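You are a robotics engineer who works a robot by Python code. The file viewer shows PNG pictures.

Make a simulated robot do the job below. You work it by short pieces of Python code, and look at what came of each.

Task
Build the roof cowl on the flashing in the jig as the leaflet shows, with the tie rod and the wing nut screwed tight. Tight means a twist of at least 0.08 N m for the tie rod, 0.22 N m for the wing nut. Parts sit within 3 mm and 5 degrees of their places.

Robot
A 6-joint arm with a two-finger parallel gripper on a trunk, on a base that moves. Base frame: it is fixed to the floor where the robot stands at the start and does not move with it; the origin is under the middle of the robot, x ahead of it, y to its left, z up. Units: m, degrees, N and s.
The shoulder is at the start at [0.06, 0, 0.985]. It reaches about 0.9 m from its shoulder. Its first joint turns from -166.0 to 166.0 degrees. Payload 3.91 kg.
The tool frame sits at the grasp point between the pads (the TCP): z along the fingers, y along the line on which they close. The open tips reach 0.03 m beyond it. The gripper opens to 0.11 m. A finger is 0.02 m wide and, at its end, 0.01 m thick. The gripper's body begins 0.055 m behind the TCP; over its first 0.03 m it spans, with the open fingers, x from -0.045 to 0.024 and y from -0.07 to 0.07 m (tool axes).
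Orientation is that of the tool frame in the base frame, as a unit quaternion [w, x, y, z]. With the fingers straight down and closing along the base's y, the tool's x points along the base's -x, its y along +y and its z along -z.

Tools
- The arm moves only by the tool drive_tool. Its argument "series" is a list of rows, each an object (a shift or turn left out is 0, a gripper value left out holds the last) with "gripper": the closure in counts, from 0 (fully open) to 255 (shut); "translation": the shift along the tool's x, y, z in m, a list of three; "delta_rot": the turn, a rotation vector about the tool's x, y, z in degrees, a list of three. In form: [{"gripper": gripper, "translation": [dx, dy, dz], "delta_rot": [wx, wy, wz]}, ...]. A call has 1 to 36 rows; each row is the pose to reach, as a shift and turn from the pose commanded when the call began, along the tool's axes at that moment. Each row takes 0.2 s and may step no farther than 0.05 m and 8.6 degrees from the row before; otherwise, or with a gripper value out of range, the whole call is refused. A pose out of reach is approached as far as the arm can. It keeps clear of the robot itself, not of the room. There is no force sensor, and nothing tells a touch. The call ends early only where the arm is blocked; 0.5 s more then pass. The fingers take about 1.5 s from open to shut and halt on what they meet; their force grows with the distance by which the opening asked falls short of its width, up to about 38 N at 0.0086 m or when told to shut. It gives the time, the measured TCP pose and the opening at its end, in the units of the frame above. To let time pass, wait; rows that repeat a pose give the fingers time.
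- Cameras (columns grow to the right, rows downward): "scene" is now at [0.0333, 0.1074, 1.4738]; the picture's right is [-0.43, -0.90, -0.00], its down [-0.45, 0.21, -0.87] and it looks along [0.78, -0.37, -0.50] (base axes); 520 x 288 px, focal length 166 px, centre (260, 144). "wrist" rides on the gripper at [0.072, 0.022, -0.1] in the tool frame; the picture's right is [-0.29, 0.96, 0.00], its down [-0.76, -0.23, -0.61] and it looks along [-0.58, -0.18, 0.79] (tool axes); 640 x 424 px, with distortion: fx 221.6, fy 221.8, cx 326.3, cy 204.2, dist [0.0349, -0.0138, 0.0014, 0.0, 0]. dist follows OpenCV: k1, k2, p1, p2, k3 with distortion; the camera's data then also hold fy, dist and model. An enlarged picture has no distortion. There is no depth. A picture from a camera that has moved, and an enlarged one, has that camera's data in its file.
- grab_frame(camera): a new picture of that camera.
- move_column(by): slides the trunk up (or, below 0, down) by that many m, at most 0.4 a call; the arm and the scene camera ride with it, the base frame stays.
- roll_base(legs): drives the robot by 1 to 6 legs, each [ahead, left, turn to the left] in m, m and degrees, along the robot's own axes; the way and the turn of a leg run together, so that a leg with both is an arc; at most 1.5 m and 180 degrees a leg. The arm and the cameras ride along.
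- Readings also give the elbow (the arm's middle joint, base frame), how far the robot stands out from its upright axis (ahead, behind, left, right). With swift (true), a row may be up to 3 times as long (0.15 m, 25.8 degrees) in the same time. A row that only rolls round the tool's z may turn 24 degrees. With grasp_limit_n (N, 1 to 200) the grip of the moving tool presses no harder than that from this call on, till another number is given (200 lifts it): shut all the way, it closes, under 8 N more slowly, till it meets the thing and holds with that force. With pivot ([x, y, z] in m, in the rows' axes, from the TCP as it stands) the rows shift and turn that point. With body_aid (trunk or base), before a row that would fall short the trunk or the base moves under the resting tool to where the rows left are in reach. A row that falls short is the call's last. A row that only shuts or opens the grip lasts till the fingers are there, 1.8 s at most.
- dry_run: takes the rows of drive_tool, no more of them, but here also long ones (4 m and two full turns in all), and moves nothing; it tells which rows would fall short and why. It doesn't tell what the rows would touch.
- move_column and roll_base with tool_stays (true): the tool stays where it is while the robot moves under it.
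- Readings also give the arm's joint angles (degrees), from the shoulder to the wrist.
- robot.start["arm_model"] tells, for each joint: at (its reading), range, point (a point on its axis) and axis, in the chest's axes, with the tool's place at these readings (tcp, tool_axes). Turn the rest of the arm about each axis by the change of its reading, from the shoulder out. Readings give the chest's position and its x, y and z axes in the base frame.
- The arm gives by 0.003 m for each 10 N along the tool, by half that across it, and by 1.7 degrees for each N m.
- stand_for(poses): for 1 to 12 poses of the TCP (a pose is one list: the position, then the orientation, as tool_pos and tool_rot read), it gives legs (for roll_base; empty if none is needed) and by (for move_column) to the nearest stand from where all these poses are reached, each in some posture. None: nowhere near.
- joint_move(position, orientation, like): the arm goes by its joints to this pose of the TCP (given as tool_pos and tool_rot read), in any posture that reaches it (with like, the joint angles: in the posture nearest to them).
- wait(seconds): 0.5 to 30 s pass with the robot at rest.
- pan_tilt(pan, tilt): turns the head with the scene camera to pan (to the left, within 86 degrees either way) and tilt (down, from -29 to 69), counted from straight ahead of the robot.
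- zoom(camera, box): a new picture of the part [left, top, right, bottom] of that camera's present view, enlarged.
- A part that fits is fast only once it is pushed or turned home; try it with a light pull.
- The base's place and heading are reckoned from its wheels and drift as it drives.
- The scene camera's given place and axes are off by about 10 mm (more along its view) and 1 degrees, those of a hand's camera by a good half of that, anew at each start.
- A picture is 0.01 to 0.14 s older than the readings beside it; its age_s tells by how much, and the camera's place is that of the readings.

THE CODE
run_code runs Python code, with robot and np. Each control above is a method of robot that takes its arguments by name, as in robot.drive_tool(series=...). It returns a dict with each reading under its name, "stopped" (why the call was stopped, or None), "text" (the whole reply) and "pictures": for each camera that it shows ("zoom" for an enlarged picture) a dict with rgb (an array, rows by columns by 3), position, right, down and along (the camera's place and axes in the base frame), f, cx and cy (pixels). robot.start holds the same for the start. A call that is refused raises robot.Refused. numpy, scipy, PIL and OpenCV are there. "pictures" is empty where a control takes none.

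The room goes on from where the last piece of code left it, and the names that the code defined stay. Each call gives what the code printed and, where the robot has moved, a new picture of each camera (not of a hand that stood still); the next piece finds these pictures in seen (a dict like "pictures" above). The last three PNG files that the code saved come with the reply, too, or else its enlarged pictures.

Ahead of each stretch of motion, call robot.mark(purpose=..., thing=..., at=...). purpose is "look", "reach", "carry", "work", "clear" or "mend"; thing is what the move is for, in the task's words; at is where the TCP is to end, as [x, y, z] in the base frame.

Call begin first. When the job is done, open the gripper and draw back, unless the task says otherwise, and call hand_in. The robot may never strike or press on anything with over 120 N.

Request:
begin()

```text
The code runs in /workdir/runs/start0.
t: 0.0
tool_pos: [0.143, -0.4473, 1.17]
tool_rot: [0.0, 0.0, 1.0, 0.0]
grip_width: 0.1103
joint angles: [79.5, 24.0, 0.0, 53.2, 0.0, 102.8, -79.5]
elbow: [0.0825, -0.1186, 1.3298]
trunk travel left (down, up): [-0.425, 0.165]
robot x, y, heading: [0.0024, -0.0006, 0.0]
stands out: [0.296, 0.296, 0.296, 0.518]
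chest position: [0.0, -0.0006, 0.9853]
chest axes: [[1.0, 0.0, 0.0001], [0.0, 1.0, 0.0005], [-0.0001, -0.0005, 1.0]]
head pan, tilt: [-25.5, 29.8]
at 0 s; pictures: scene, wrist
```

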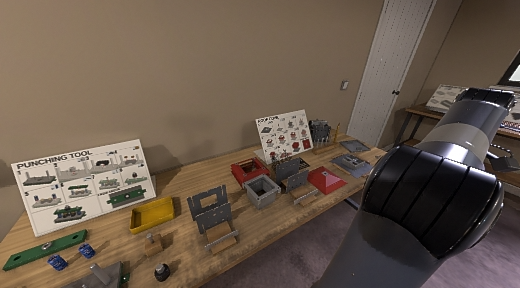

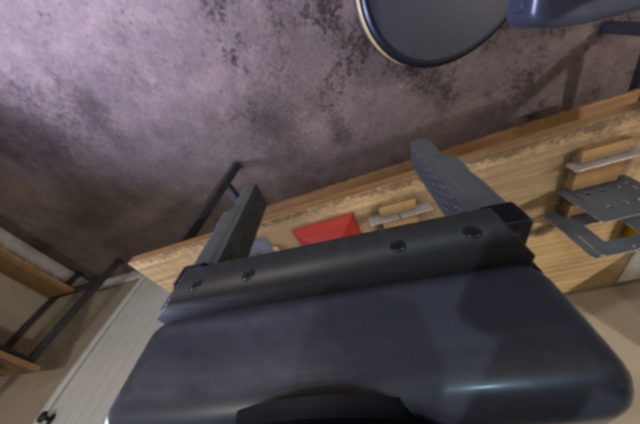

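```python
from PIL import Image
print({k:v for k,v in robot.start.items() if k not in('pictures',)})
def zs(box,name,cam='scene'):
    r=robot.zoom(camera=cam,box=box)
    p=r['pictures']['zoom']
    Image.fromarray(p['rgb']).save(name+'.png')
    print(name,p['rgb'].shape,{k:v for k,v in p.items() if k!='rgb'})
    return p
z1=zs([245,100,325,170],'z1')
z2=zs([180,140,320,260],'z2')
z3=zs([290,105,390,200],'z3')
```

```text
{'stopped': None, 'text': 't: 0.0\ntool_pos: [0.143, -0.4473, 1.17]\ntool_rot: [0.0, 0.0, 1.0, 0.0]\ngrip_width: 0.1103\njoint angles: [79.5, 24.0, 0.0, 53.2, 0.0, 102.8, -79.5]\nelbow: [0.0825, -0.1186, 1.3298]\ntrunk travel left (down, up): [-0.425, 0.165]\nrobot x, y, heading: [0.0024, -0.0006, 0.0]\nstands out: [0.296, 0.296, 0.296, 0.518]\nchest position: [0.0, -0.0006, 0.9853]\nchest axes: [[1.0, 0.0, 0.0001], [0.0, 1.0, 0.0005], [-0.0001, -0.0005, 1.0]]\nhead pan, tilt: [-25.5, 29.8]', 't': 0.0, 'tool_pos': [0.143, -0.4473, 1.17], 'tool_rot': [0.0, 0.0, 1.0, 0.0], 'grip_width': 0.1103, 'joint angles': [79.5, 24.0, 0.0, 53.2, 0.0, 102.8, -79.5], 'elbow': [0.0825, -0.1186, 1.3298], 'trunk travel left (down, up)': [-0.425, 0.165], 'robot x, y, heading': [0.0024, -0.0006, 0.0], 'stands out': [0.296, 0.296, 0.296, 0.518], 'chest position': [0.0, -0.0006, 0.9853], 'chest axes': [[1.0, 0.0, 0.0001], [0.0, 1.0, 0.0005], [-0.0001, -0.0005, 1.0]], 'head pan, tilt': [-25.5, 29.8], 'arm_model': {'at': [79.47, 24.01, 0.0, 53.2, 0.0, 102.79, -79.47], 'range': [[-164.0, 164.0], [-84.0, 118.0], [0.0, 0.0], [2.0, 152.0], [-164.0, 164.0], [-115.0, 115.0], [-172.0, 172.0]], 'point': [[0.0601, 0.0004, -0.1655], [0.0601, 0.0005, 0.0002], [0.0682, -0.0431, 0.0999], [0.0822, -0.118, 0.3449], [0.1026, -0.2276, 0.3395], [0.1433, -0.4466, 0.3902], [0.1433, -0.4467, 0.3202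]], 'axis': [[-0.0001, -0.0005, -1.0], [0.9832, 0.1828, -0.0002], [0.0, 0.0, 0.0], [0.9832, 0.1828, -0.0002], [0.1783, -0.9586, 0.2219], [0.9832, 0.1828, -0.0002], [-0.0002, -0.0005, -1.0]], 'slides': [False, False, False, False, False, False, False], 'tcp': [0.1433, -0.4468, 0.1852], 'tool_axes': [[-1.0, 0.0, 0.0002], [0.0, 1.0, -0.0005], [-0.0002, -0.0005, -1.0]]}}
z1 (288, 520, 3) {'position': array([0.0333, 0.1074, 1.4738]), 'right': array([-4.309e-01, -9.024e-01, -5.000e-04]), 'down': array([-0.4478,  0.2143, -0.8681]), 'along': array([ 0.7835, -0.3738, -0.4965]), 'f': 685.1, 'cx': 157.1, 'cy': 181.0, 'age_s': 0.026}
z2 (288, 520, 3) {'position': array([0.0333, 0.1074, 1.4738]), 'right': array([-4.309e-01, -9.024e-01, -5.000e-04]), 'down': array([-0.4478,  0.2143, -0.8681]), 'along': array([ 0.7835, -0.3738, -0.4965]), 'f': 399.6, 'cx': 284.0, 'cy': 9.6, 'age_s': 0.026}
z3 (288, 520, 3) {'position': array([0.0333, 0.1074, 1.4738]), 'right': array([-4.309e-01, -9.024e-01, -5.000e-04]), 'down': array([-0.4478,  0.2143, -0.8681]), 'along': array([ 0.7835, -0.3738, -0.4965]), 'f': 504.8, 'cx': 17.5, 'cy': 118.2, 'age_s': 0.026}
at 0 s; pictures: z1.png, z2.png, z3.png
```

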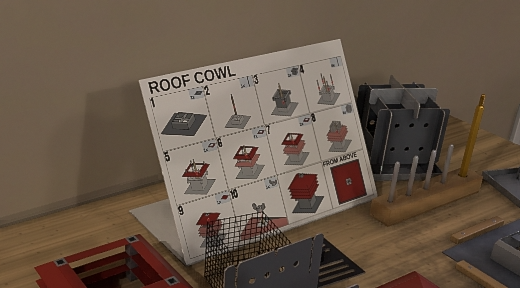

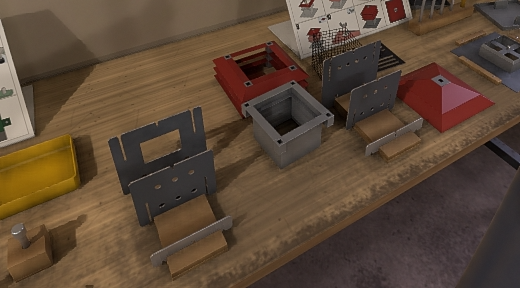

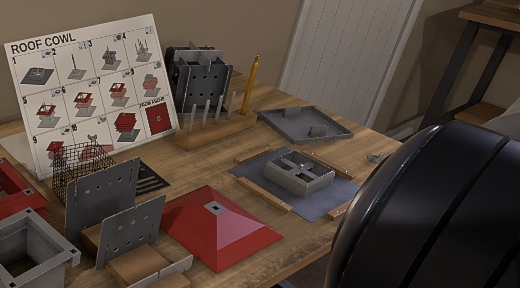

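```python
import cv2
def mosaic(box,cam='scene',scale=6):
    # returns a mosaic image with scale
    W,H=(520,288) if cam=='scene' else (640,424)
    tw,th=W/scale,H/scale
    l,t,r,b=box
    out=None
    nx=int(np.ceil((r-l)/tw)); ny=int(np.ceil((b-t)/th))
    tiles=[]
    for j in range(ny):
        for i in range(nx):
            bx=[l+i*tw,t+j*th,l+(i+1)*tw,t+(j+1)*th]
            if bx[2]>W: bx[0]-=bx[2]-W; bx[2]=W
            if bx[3]>H: bx[1]-=bx[3]-H; bx[3]=H
            p=robot.zoom(camera=cam,box=[float(x) for x in bx])['pictures']['zoom']
            tiles.append(p)
    f=tiles[0]['f']; cx=tiles[0]['cx']; cy=tiles[0]['cy']
    OW=int((r-l)*scale); OH=int((b-t)*scale)
    out=np.zeros((OH,OW,3),np.uint8)
    for p in tiles:
        s=f/p['f']
        M=np.array([[s,0,cx-s*p['cx']],[0,s,cy-s*p['cy']]])
        w=cv2.warpAffine(p['rgb'],M,(OW,OH),borderMode=cv2.BORDER_REPLICATE)
        m=cv2.warpAffine(np.ones(p['rgb'].shape[:2],np.uint8),M,(OW,OH),flags=cv2.INTER_NEAREST)>0
        out[m]=w[m]
    d=dict(tiles[0]); d['rgb']=out
    return d
def save(p,name,s=1):
    im=p['rgb'] if isinstance(p,dict) else p
    if s!=1: im=cv2.resize(im,None,fx=s,fy=s,interpolation=cv2.INTER_CUBIC)
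    Image.fromarray(im).save(name+'.png')
m0=mosaic([180,100,390,260])
print({k:v for k,v in m0.items() if k!='rgb'})
save(m0,'m0')
z=mosaic([250,105,320,168]); save(z,'leaf',3)
```

```text
{'position': array([0.0333, 0.1074, 1.4738]), 'right': array([-4.309e-01, -9.024e-01, -5.000e-04]), 'down': array([-0.4478,  0.2143, -0.8681]), 'along': array([ 0.7835, -0.3738, -0.4965]), 'f': 998.7, 'cx': 479.8, 'cy': 264.0, 'age_s': 0.026}
at 0 s; pictures: m0.png, leaf.png
```

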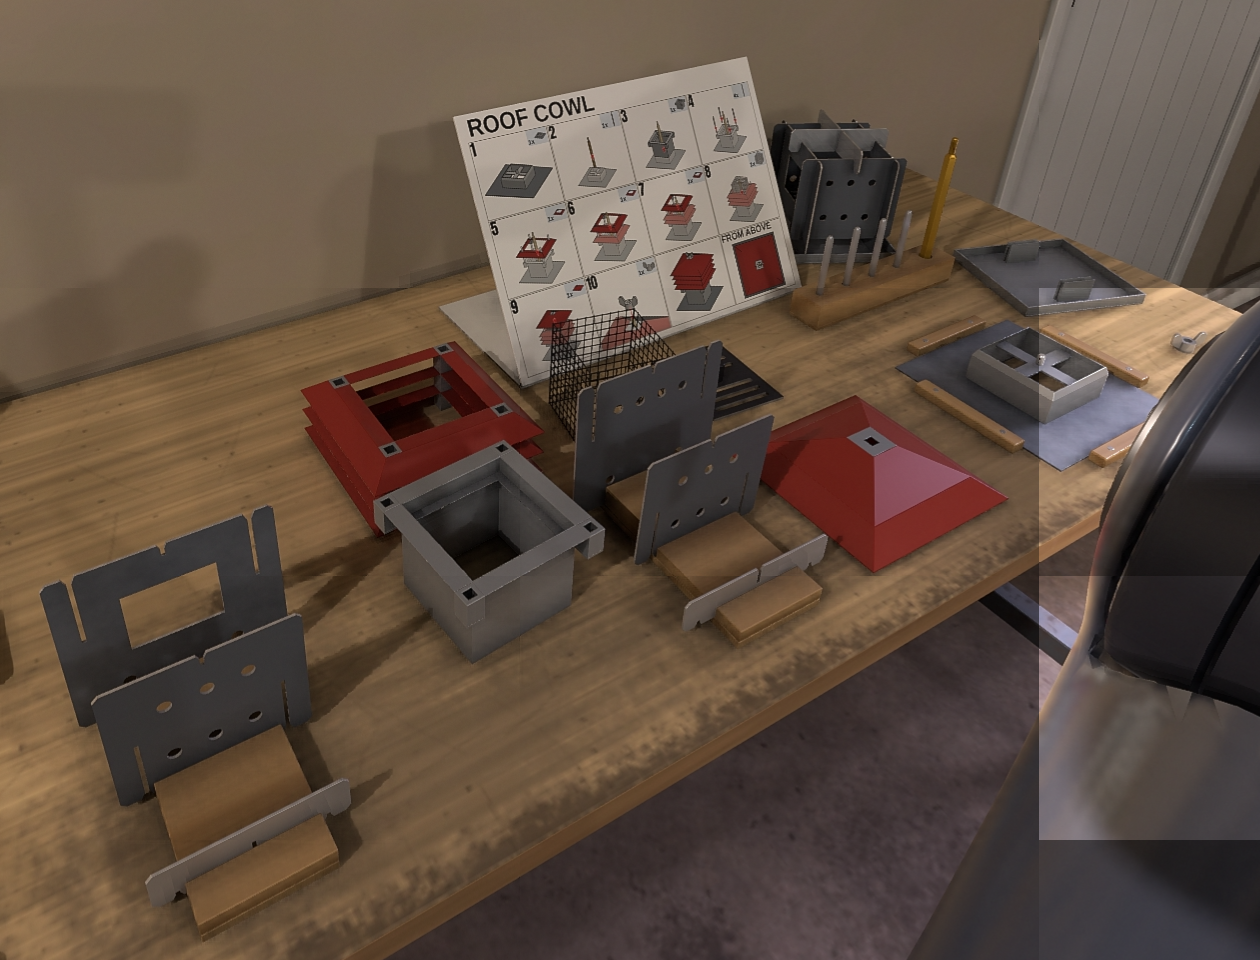

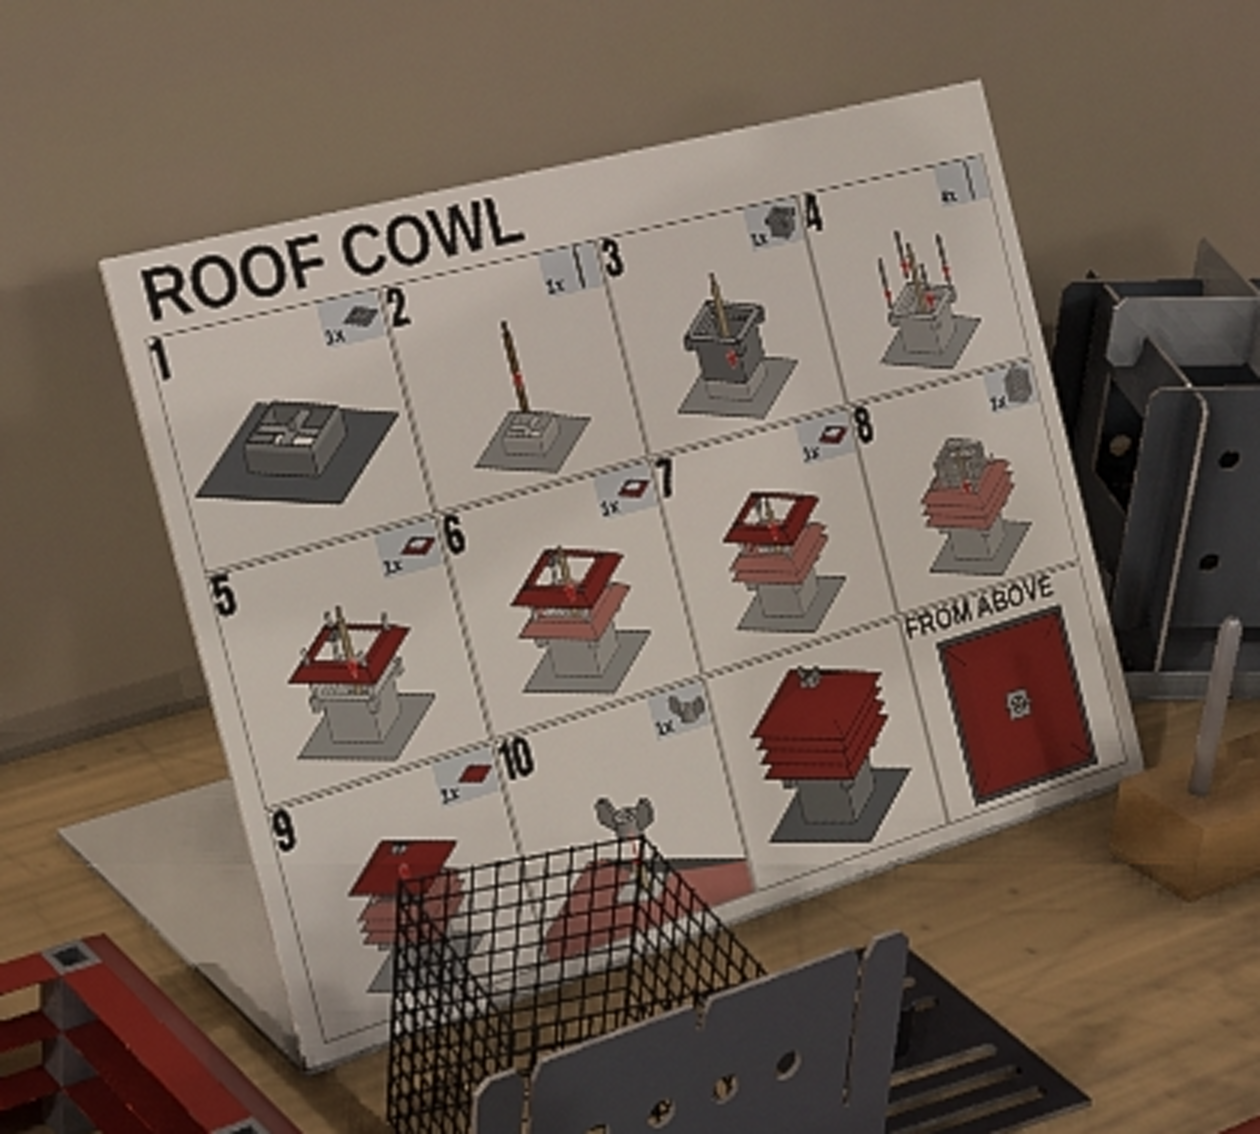

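```python
w0=mosaic([120,130,640,290],'wrist',3)
print({k:v for k,v in w0.items() if k!='rgb'}); save(w0,'w0')
s0=mosaic([0,100,520,288],'scene',3); save(s0,'s0')
print({k:v for k,v in s0.items() if k!='rgb'})
```

```text
{'position': array([ 0.0713, -0.4269,  1.2677]), 'right': array([2.902e-01, 9.570e-01, 4.000e-04]), 'down': array([ 0.7598, -0.2306,  0.6079]), 'along': array([ 0.5819, -0.1761, -0.794 ]), 'f': 665.5, 'cx': 613.2, 'cy': 221.9, 'age_s': 0.044}
{'position': array([0.0333, 0.1074, 1.4738]), 'right': array([-4.309e-01, -9.024e-01, -5.000e-04]), 'down': array([-0.4478,  0.2143, -0.8681]), 'along': array([ 0.7835, -0.3738, -0.4965]), 'f': 499.5, 'cx': 780.0, 'cy': 132.0, 'age_s': 0.026}
at 0 s; pictures: w0.png, s0.png
```

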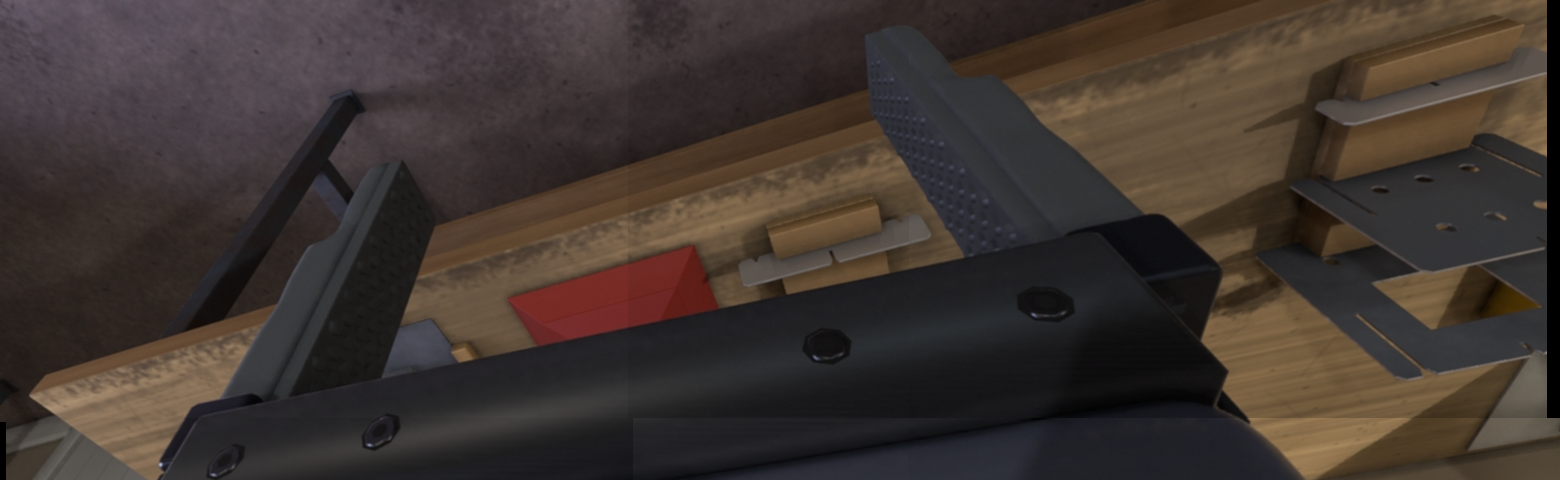

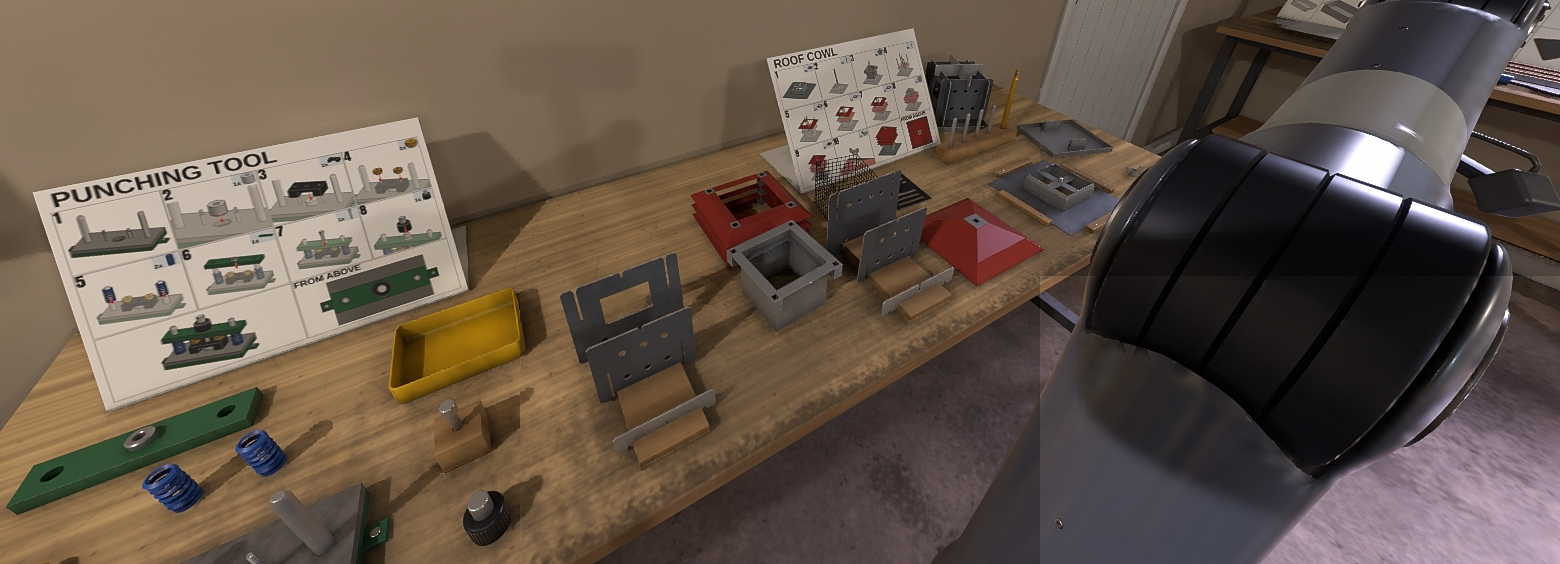

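```python
def ray(p,u,v):
    d=p['along']+p['right']*(u-p['cx'])/p['f']+p['down']*(v-p['cy'])/p['f']
    return np.array(p['position'],float),d/np.linalg.norm(d)
def onz(p,u,v,z):
    o,d=ray(p,u,v); return o+d*(z-o[2])/d[2]
def tri(*obs):
    A=np.zeros((3,3));b=np.zeros(3);R=[]
    for p,u,v in obs:
        o,d=ray(p,u,v);P=np.eye(3)-np.outer(d,d);A+=P;b+=P@o;R.append((o,P))
    x=np.linalg.solve(A,b)
    return x,[float(np.linalg.norm(P@(x-o))) for o,P in R]
def proj(p,X):
    d=np.atleast_2d(np.array(X,float))-p['position']
    z=d@p['along']
    return np.squeeze(np.stack([p['cx']+p['f']*(d@p['right'])/z,p['cy']+p['f']*(d@p['down'])/z],-1))
np.set_printoptions(precision=4,suppress=True)
print(tri((m0,876,571),(w0,694,245)))
print(tri((m0,1008,497),(w0,509,298)))
print(tri((m0,1062,470),(w0,433,319)))
print(tri((m0,203,938),(w0,1507,16)))
```

```text
(array([ 0.4433, -0.4659,  0.818 ]), [0.0018819066216971966, 0.0018819066216971673])
(array([ 0.4577, -0.6454,  0.8173]), [0.0008119817158583459, 0.00081198171585836])
(array([ 0.4623, -0.7257,  0.8169]), [0.0012104616108254212, 0.0012104616108255528])
(array([0.4071, 0.1195, 0.8115]), [0.005396872274305034, 0.005396872274305003])
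at 0 s; pictures: none, as the robot has not moved
```

```python
ZT=0.817
def pr(n,p,u,v,z=None): 
    x=onz(p,u,v,ZT if z is None else z); print(n,x); return x
for n,u,v in [('cap',876,571),('cap',1008,497),('cap',856,396),('flash',1062,470),('flash',895,368),('flash',1010,320),
 ('stack',473,660),('stack',570,607),('stack',405,580),('louv',376,533),('louv',305,428),('louv',543,455),
 ('rack',818,330),('rack',952,277),('rack',790,313),('nut',1185,347),('edge',350,958),('edge',1100,520),('mesh',572,440),('mesh',550,407),
 ('leaf',522,386),('leaf',800,290),('tray',1030,318),('tray',1144,303),('tray',955,258),('rackA',735,645),('rackA',822,600),('stove',890,260),('grate',783,397)]: pr(n,m0,u,v)
pr('wall',s0,440,225);pr('wall',s0,760,133);pr('tableend',s0,1030,100);pr('tableend',s0,1160,152)
pr('tablecorner',w0,31,396)
pr('floor leg',w0,345,95,0)
```

```text
cap [ 0.4418 -0.4654  0.817 ]
cap [ 0.457 -0.645  0.817]
cap [ 0.637  -0.6289  0.817 ]
flash [ 0.4608 -0.7241  0.817 ]
flash [ 0.6572 -0.7055  0.817 ]
flash [ 0.6711 -0.9051  0.817 ]
stack [ 0.509  -0.1134  0.817 ]
stack [ 0.5216 -0.2081  0.817 ]
stack [ 0.6074 -0.0957  0.817 ]
louv [ 0.6698 -0.0925  0.817 ]
louv [ 0.8406 -0.0783  0.817 ]
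louv [ 0.6981 -0.2791  0.817 ]
rack [ 0.7541 -0.6812  0.817 ]
rack [ 0.7753 -0.9239  0.817 ]
rack [ 0.7978 -0.6765  0.817 ]
nut [ 0.5435 -1.039   0.817 ]
edge [0.3489 0.0431 0.817 ]
edge [ 0.3996 -0.6954  0.817 ]
mesh [ 0.7055 -0.3166  0.817 ]
mesh [ 0.7623 -0.3227  0.817 ]
leaf [ 0.8078 -0.3131  0.817 ]
leaf [ 0.8348 -0.7243  0.817 ]
tray [ 0.6637 -0.9307  0.817 ]
tray [ 0.6266 -1.0875  0.817 ]
tray [ 0.8099 -0.9676  0.817 ]
rackA [ 0.432  -0.3073  0.817 ]
rackA [ 0.4373 -0.4013  0.817 ]
stove [ 0.8433 -0.8851  0.817 ]
grate [ 0.6695 -0.5569  0.817 ]
wall [1.0252 0.3873 0.817 ]
wall [ 1.0878 -0.3372  0.817 ]
tableend [ 0.9215 -1.142   0.817 ]
tableend [ 0.5741 -1.1919  0.817 ]
tablecorner [ 0.445  -1.1885  0.817 ]
floor leg [ 0.5171 -1.1482  0.    ]
at 0 s; pictures: none, as the robot has not moved
```

```python
w1=mosaic([320,0,640,150],'wrist',3)
save(w1,'w1'); print({k:v for k,v in w1.items() if k!='rgb'})
save(m0['rgb'][80:500,740:1230],'a',2.5)
save(m0['rgb'][290:690,280:800],'b',2.5)
dn=[0,0,1,0]
for P in ([[0.77,-0.18,0.88],[0.79,-0.89,1.0],[0.54,-1.04,0.84],[0.566,-0.815,1.2],[0.54,-0.547,0.86],[0.565,-0.15,0.9]],):
    print(robot.stand_for(poses=[p+dn for p in P])['text'])
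```

```text
{'position': array([ 0.0713, -0.4269,  1.2677]), 'right': array([0.2902, 0.957 , 0.0004]), 'down': array([ 0.7598, -0.2306,  0.6079]), 'along': array([ 0.5819, -0.1761, -0.794 ]), 'f': 673.0, 'cx': 20.5, 'cy': 610.5, 'age_s': 0.044}
legs: None
by: None
at 0 s; pictures: scene, wrist, w1.png, a.png, b.png
```

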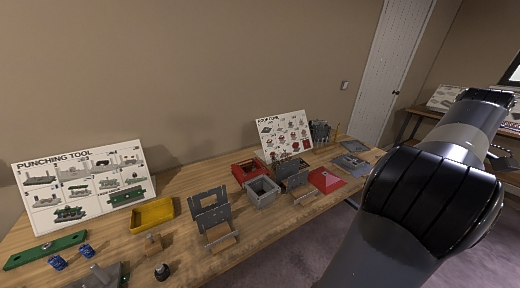

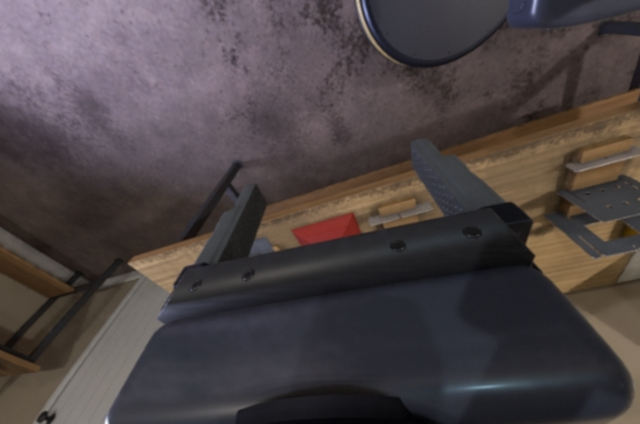

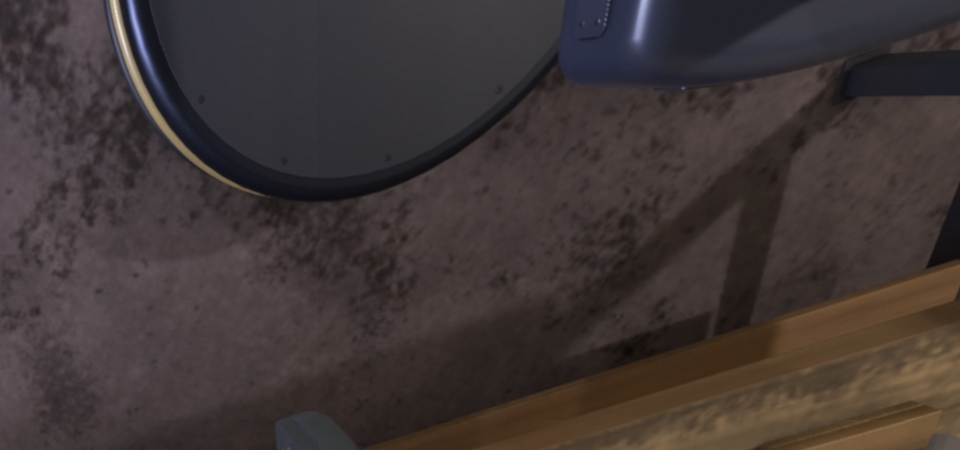

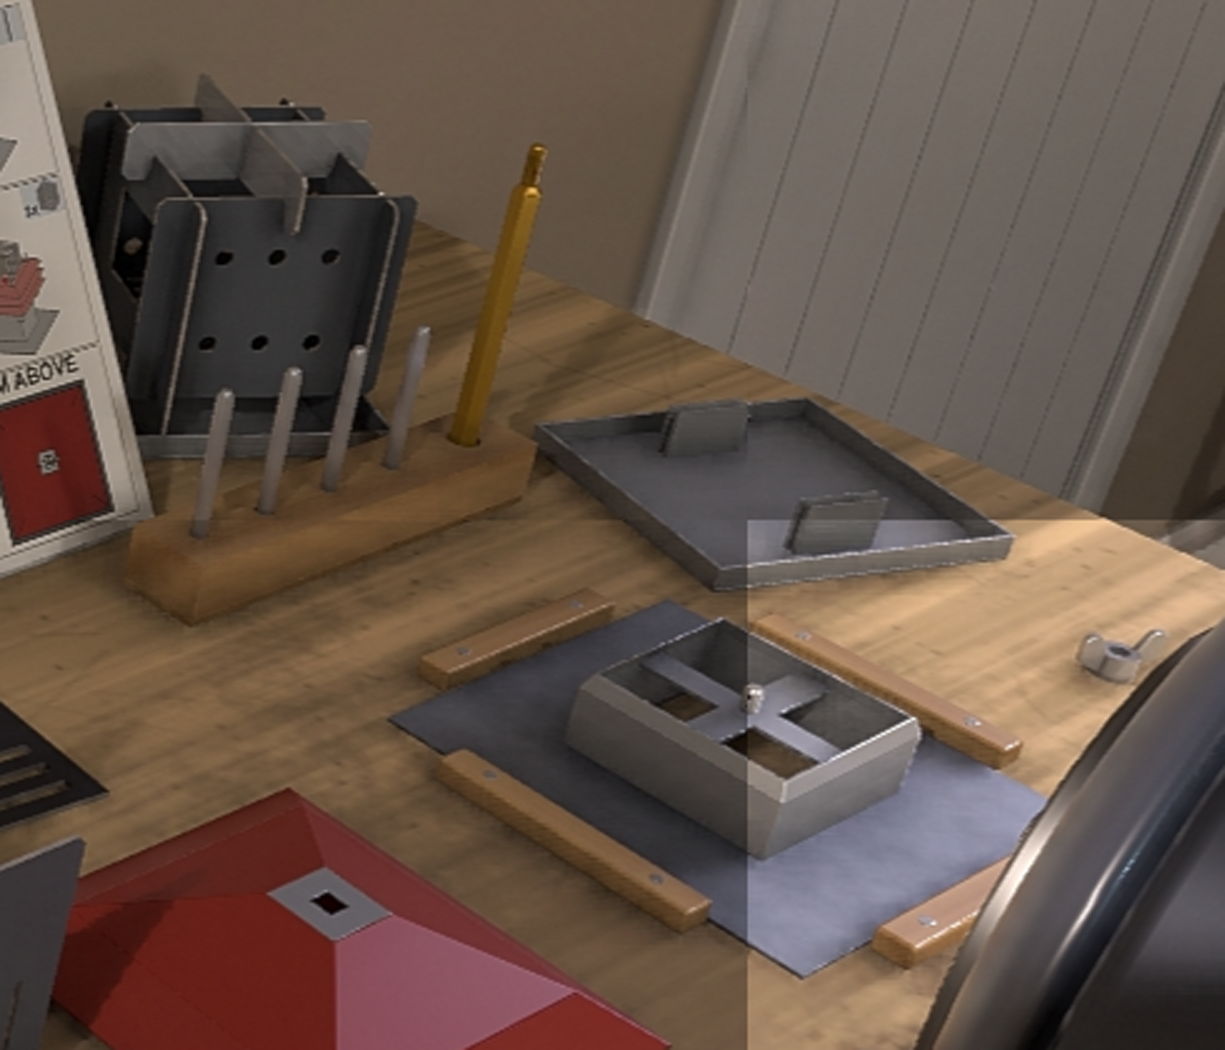

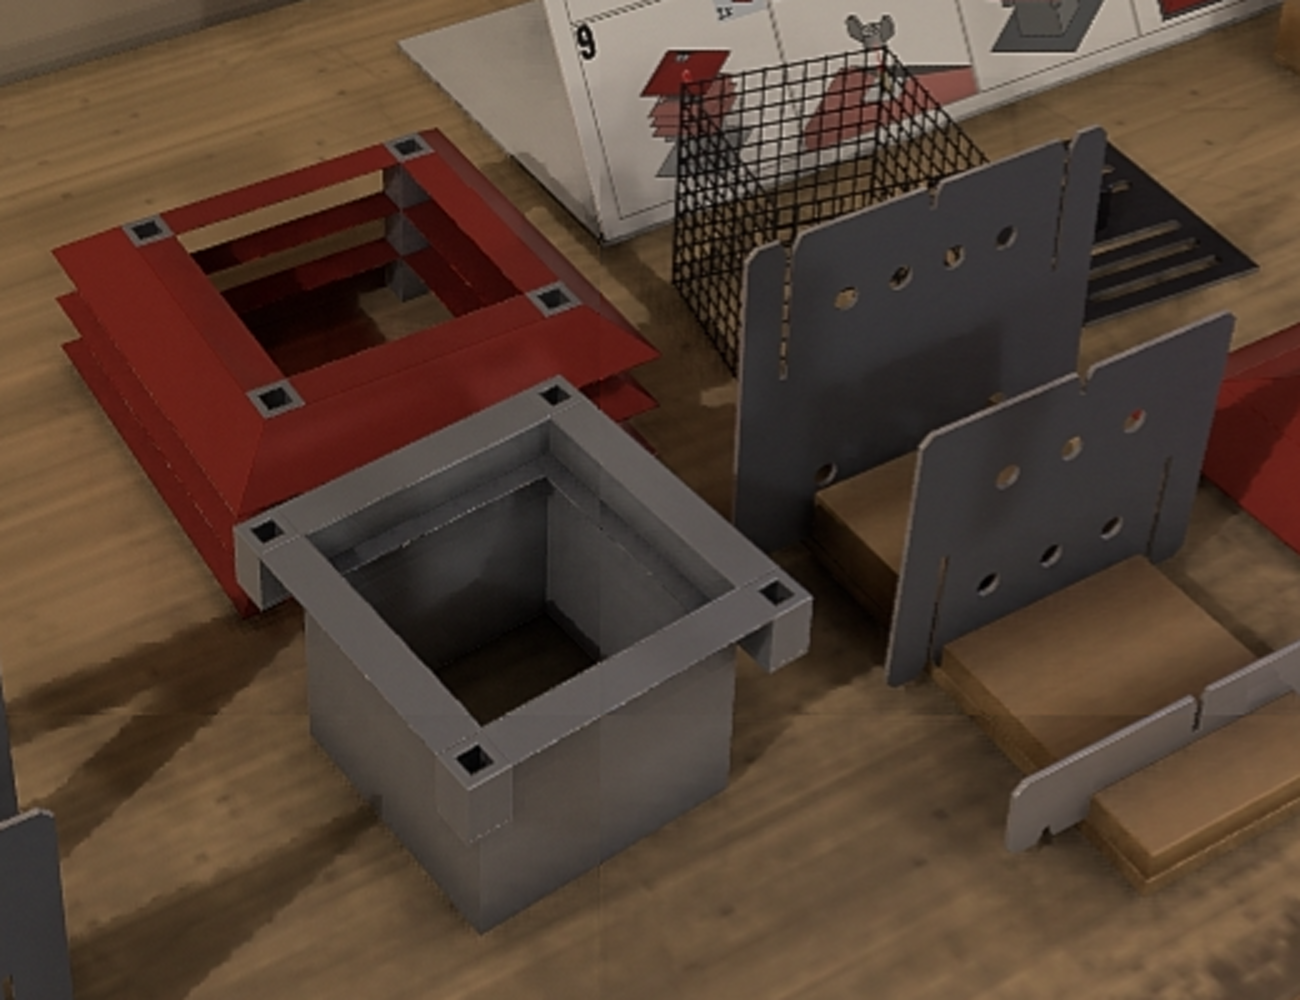

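```python
for u,v in [(565,70),(580,82),(660,87),(760,80),(850,55),(950,22),(565,10)]:
    o,d=ray(w1,u,v)
    print((u,v),[o+d*(y-o[1])/d[1] for y in(-0.12,-0.08,0)])
for u,v in [(110,10),(170,130),(300,200),(450,150),(555,65)]:
    print(onz(w1,u,v,0.2),onz(w1,u,v,0.3))
print(onz(w1,848,95,0),onz(w1,848,60,0))
from scipy.spatial.transform import Rotation as Rot
AM=robot.start['arm_model']
def fk(q):
    R=np.eye(3);t=np.zeros(3);pts=[]
    for i in range(7):
        ax=np.array(AM['axis'][i]);p=np.array(AM['point'][i])
        pts.append(R@p+t)
        if np.linalg.norm(ax)<0.5: continue
        Ri=Rot.from_rotvec(ax/np.linalg.norm(ax)*np.radians(q[i]-AM['at'][i])).as_matrix()
        t=R@(p-Ri@p)+t; R=R@Ri
    return R@np.array(AM['tcp'])+t, R@np.array(AM['tool_axes']).T, pts
print(fk([0,0,0,0,0,0,0]))
for P in ([[0.77,-0.18,0.88]],[[0.79,-0.89,1.0]],[[0.566,-0.815,1.2]],[[0.77,-0.18,0.88],[0.79,-0.89,1.0]],[[0.72,-0.23,0.88],[0.79,-0.89,1.0]]):
    print(P,robot.stand_for(poses=[p+dn for p in P])['text'])
```

```text
(565, 70) [array([ 0.1522, -0.12  ,  0.7655]), array([ 0.1627, -0.08  ,  0.7   ]), array([0.1838, 0.    , 0.5691])]
(580, 82) [array([ 0.1581, -0.12  ,  0.7805]), array([ 0.1694, -0.08  ,  0.717 ]), array([0.1921, 0.    , 0.5899])]
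(660, 87) [array([ 0.161 , -0.12  ,  0.8418]), array([ 0.1727, -0.08  ,  0.7863]), array([0.196 , 0.    , 0.6753])]
(760, 80) [array([ 0.1589, -0.12  ,  0.8982]), array([ 0.1703, -0.08  ,  0.8501]), array([0.1932, 0.    , 0.7538])]
(850, 55) [array([ 0.1516, -0.12  ,  0.9347]), array([ 0.1621, -0.08  ,  0.8913]), array([0.183 , 0.    , 0.8045])]
(950, 22) [array([ 0.1438, -0.12  ,  0.9659]), array([ 0.1533, -0.08  ,  0.9265]), array([0.1722, 0.    , 0.8479])]
(565, 10) [array([ 0.1243, -0.12  ,  0.7576]), array([ 0.1312, -0.08  ,  0.6912]), array([0.145 , 0.    , 0.5582])]
[ 0.0254 -0.3015  0.2   ] [ 0.0297 -0.3133  0.3   ]
[ 0.1616 -0.252   0.2   ] [ 0.1532 -0.2684  0.3   ]
[ 0.2904 -0.095   0.2   ] [ 0.2699 -0.1261  0.3   ]
[0.2895 0.096  0.2   ] [0.2691 0.047  0.3   ]
[0.2344 0.2129 0.2   ] [0.2191 0.153  0.3   ]
[0.4305 0.7583 0.    ] [0.3829 0.7411 0.    ]
(array([0.0601, 0.0009, 0.9051]), array([[ 1.    , -0.0001,  0.0001],
       [ 0.0001,  1.    ,  0.0004],
       [-0.0001, -0.0004,  1.    ]]), [array([ 0.0601,  0.0004, -0.1655]), array([0.0601, 0.0005, 0.0002]), array([0.0601, 0.0005, 0.1093]), array([0.0302, 0.0007, 0.3641]), array([0.0602, 0.0007, 0.4716]), array([0.0602, 0.0008, 0.7001]), array([0.0601, 0.0009, 0.7701])])
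[[0.77, -0.18, 0.88]] legs: [[0.225, 0.0, 0.0]]
by: -0.1
[[0.79, -0.89, 1.0]] legs: [[0.375, -0.6, 0.0]]
by: -0.1
[[0.566, -0.815, 1.2]] legs: [[0.15, -0.525, 0.0]]
by: 0.1
[[0.77, -0.18, 0.88], [0.79, -0.89, 1.0]] legs: [[0.375, -0.6, 0.0]]
by: -0.1
[[0.72, -0.23, 0.88], [0.79, -0.89, 1.0]] legs: [[0.375, -0.6, 0.0]]
by: -0.1
at 0 s; pictures: scene, wrist
```

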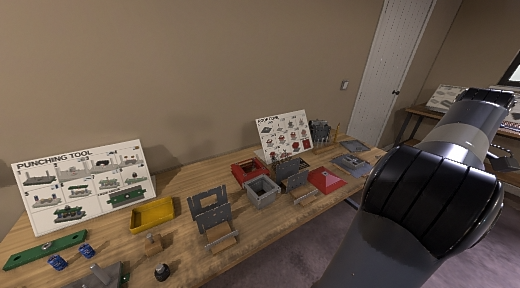

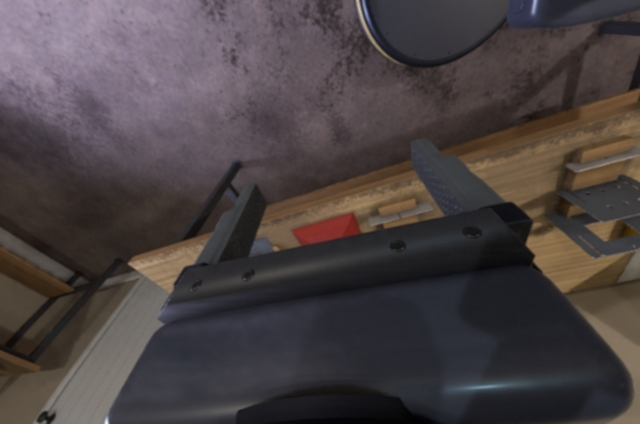

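```python
w2=mosaic([280,200,380,255],'wrist',6)
save(w2,'w2',2); print({k:v for k,v in w2.items() if k!='rgb'})
save(m0['rgb'][380:590,740:1030],'a',4.4)
save(z['rgb'][190:300,210:380],'b',7)
```

```text
{'position': array([ 0.0713, -0.4269,  1.2677]), 'right': array([0.2902, 0.957 , 0.0004]), 'down': array([ 0.7598, -0.2306,  0.6079]), 'along': array([ 0.5819, -0.1761, -0.794 ]), 'f': 1330.2, 'cx': 278.0, 'cy': 25.4, 'age_s': 0.044}
at 0 s; pictures: w2.png, a.png, b.png
```

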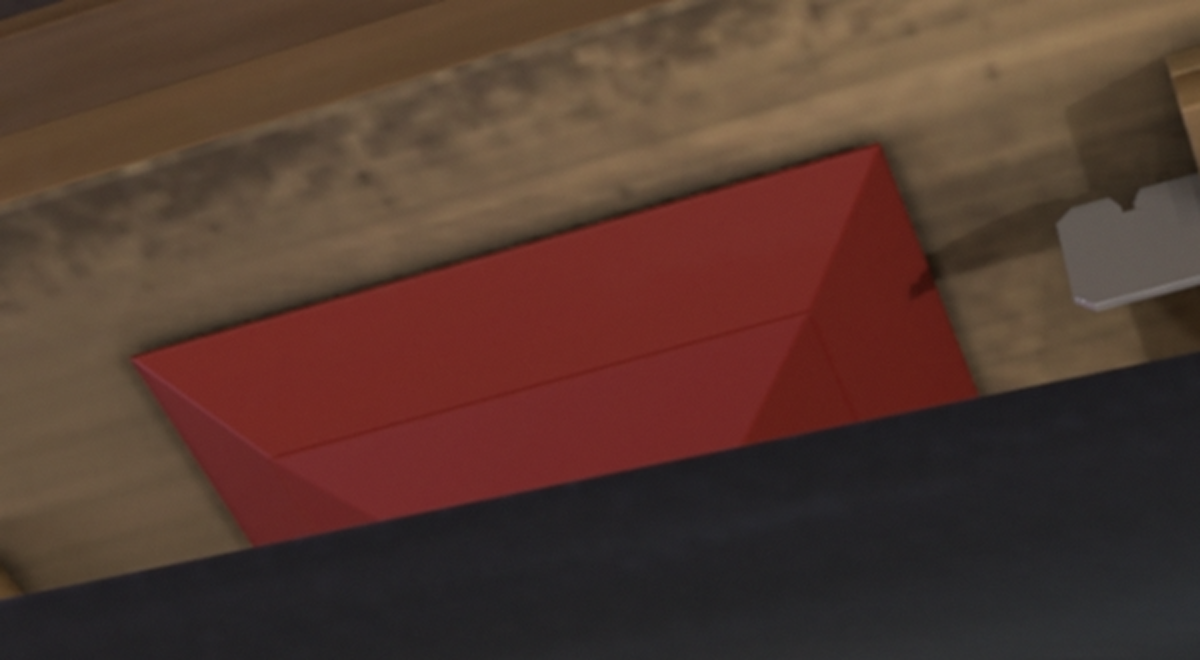

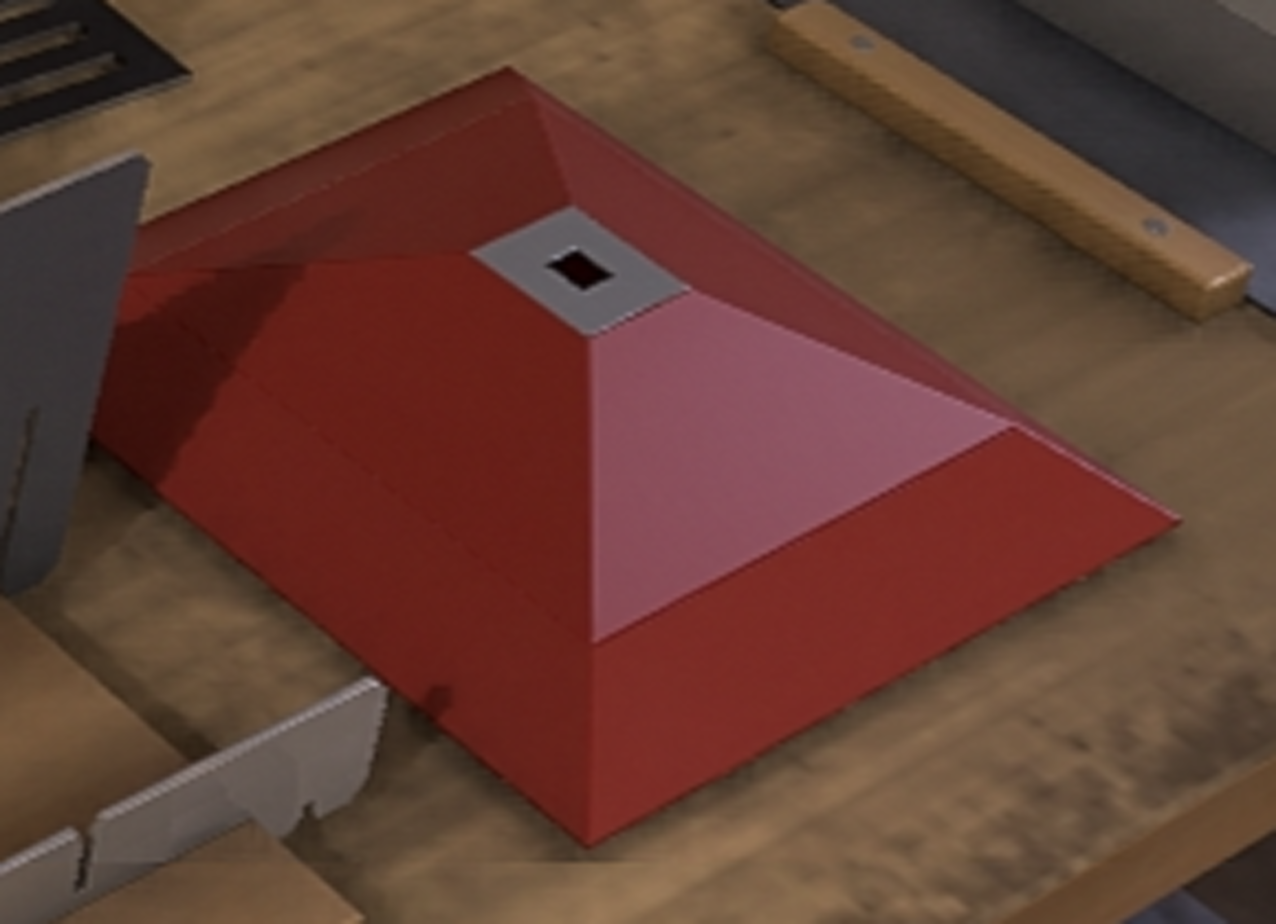

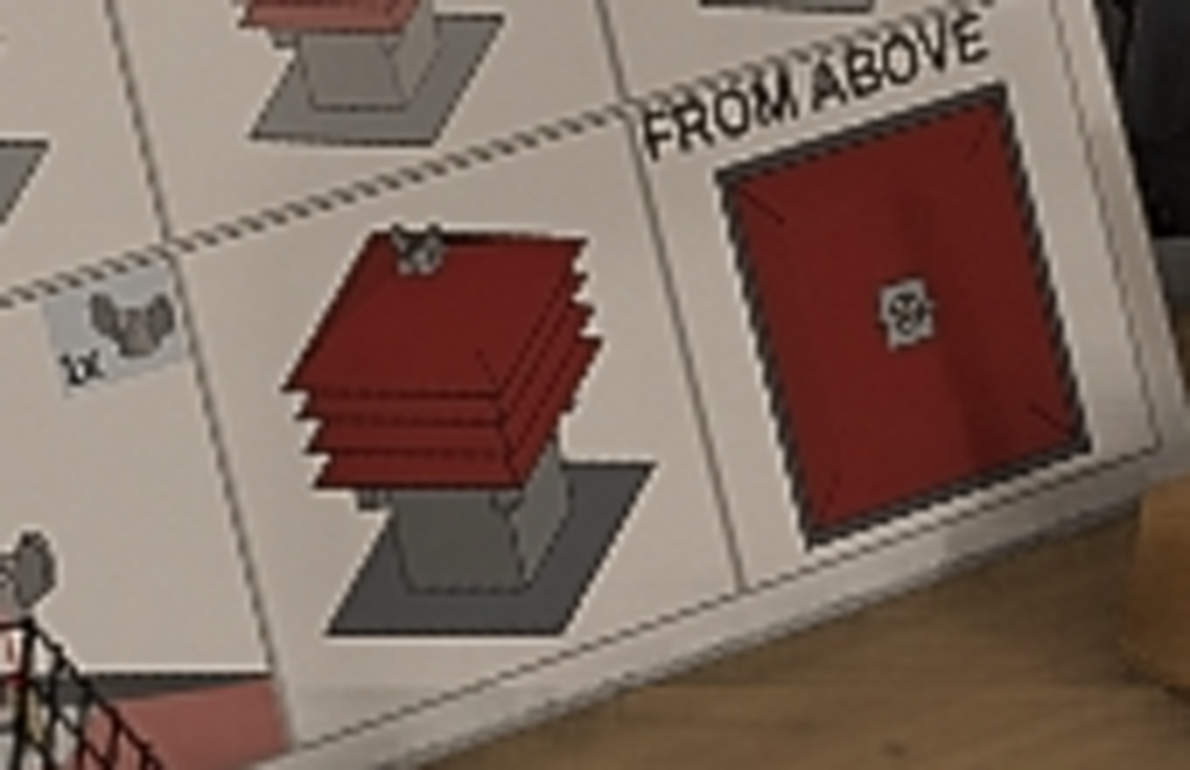

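```python
robot.mark(purpose='reach',thing='tie rod',at=[0.79,-0.89,1.02])
r=robot.roll_base(legs=[[0.135,-0.575,4.5]]); print(r['text'])
r=robot.pan_tilt(pan=-8,tilt=52); print(r['text'])
```

```text
t: 3.4
tool_pos: [0.3358, -0.9926, 1.1699]
tool_rot: [0.0, -0.04, 0.999, 0.0]
grip_width: 0.1103
joint angles: [79.5, 24.0, 0.0, 53.2, 0.0, 102.8, -79.5]
elbow: [0.2487, -0.6706, 1.3295]
trunk travel left (down, up): [-0.425, 0.165]
robot x, y, heading: [0.1553, -0.557, 4.6]
stands out: [0.296, 0.296, 0.296, 0.518]
chest position: [0.1581, -0.5583, 0.985]
chest axes: [[0.9968, 0.0798, 0.0002], [-0.0798, 0.9968, 0.0003], [-0.0001, -0.0003, 1.0]]
head pan, tilt: [-25.5, 29.8]
t: 4.6
tool_pos: [0.3358, -0.9928, 1.1697]
tool_rot: [0.0, -0.04, 0.999, 0.001]
grip_width: 0.1103
joint angles: [79.5, 24.0, 0.0, 53.2, 0.0, 102.8, -79.5]
elbow: [0.2487, -0.6706, 1.3295]
trunk travel left (down, up): [-0.425, 0.165]
robot x, y, heading: [0.1552, -0.5569, 4.6]
stands out: [0.296, 0.296, 0.296, 0.518]
chest position: [0.1581, -0.5584, 0.985]
chest axes: [[0.9968, 0.0797, 0.0001], [-0.0797, 0.9968, 0.0005], [-0.0001, -0.0005, 1.0]]
head pan, tilt: [-8.0, 52.0]
at 5 s; pictures: scene, wrist
```

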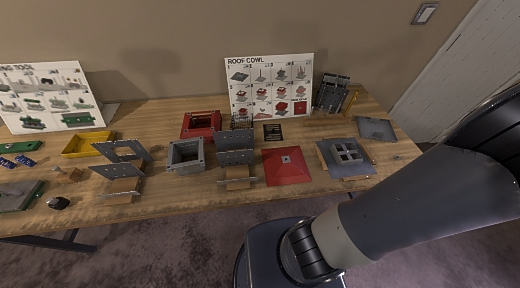

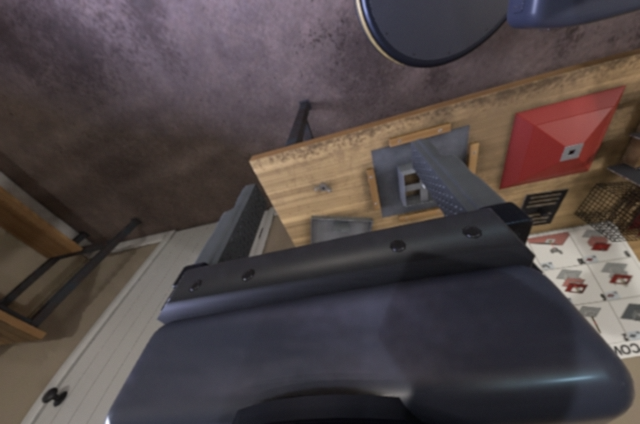

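```python
m1=mosaic([155,50,410,195]); print({k:v for k,v in m1.items() if k!='rgb'})
save(m1,'m1')
save(m1['rgb'][30:430,400:960],'a',2.6)
w3=mosaic([300,70,640,250],'wrist',6); print({k:v for k,v in w3.items() if k!='rgb'})
save(w3,'w3',0.75)
```

```text
{'position': array([ 0.1693, -0.4161,  1.4369]), 'right': array([-0.0602, -0.9982, -0.0005]), 'down': array([-0.7862,  0.0477, -0.6161]), 'along': array([ 0.615 , -0.0367, -0.7877]), 'f': 998.7, 'cx': 629.8, 'cy': 563.8, 'age_s': 0.035}
{'position': array([ 0.262 , -0.9763,  1.2692]), 'right': array([0.2129, 0.977 , 0.0012]), 'down': array([ 0.775 , -0.1696,  0.6089]), 'along': array([ 0.5951, -0.1287, -0.7933]), 'f': 1336.6, 'cx': 157.9, 'cy': 802.5, 'age_s': 0.053}
at 5 s; pictures: m1.png, a.png, w3.png
```

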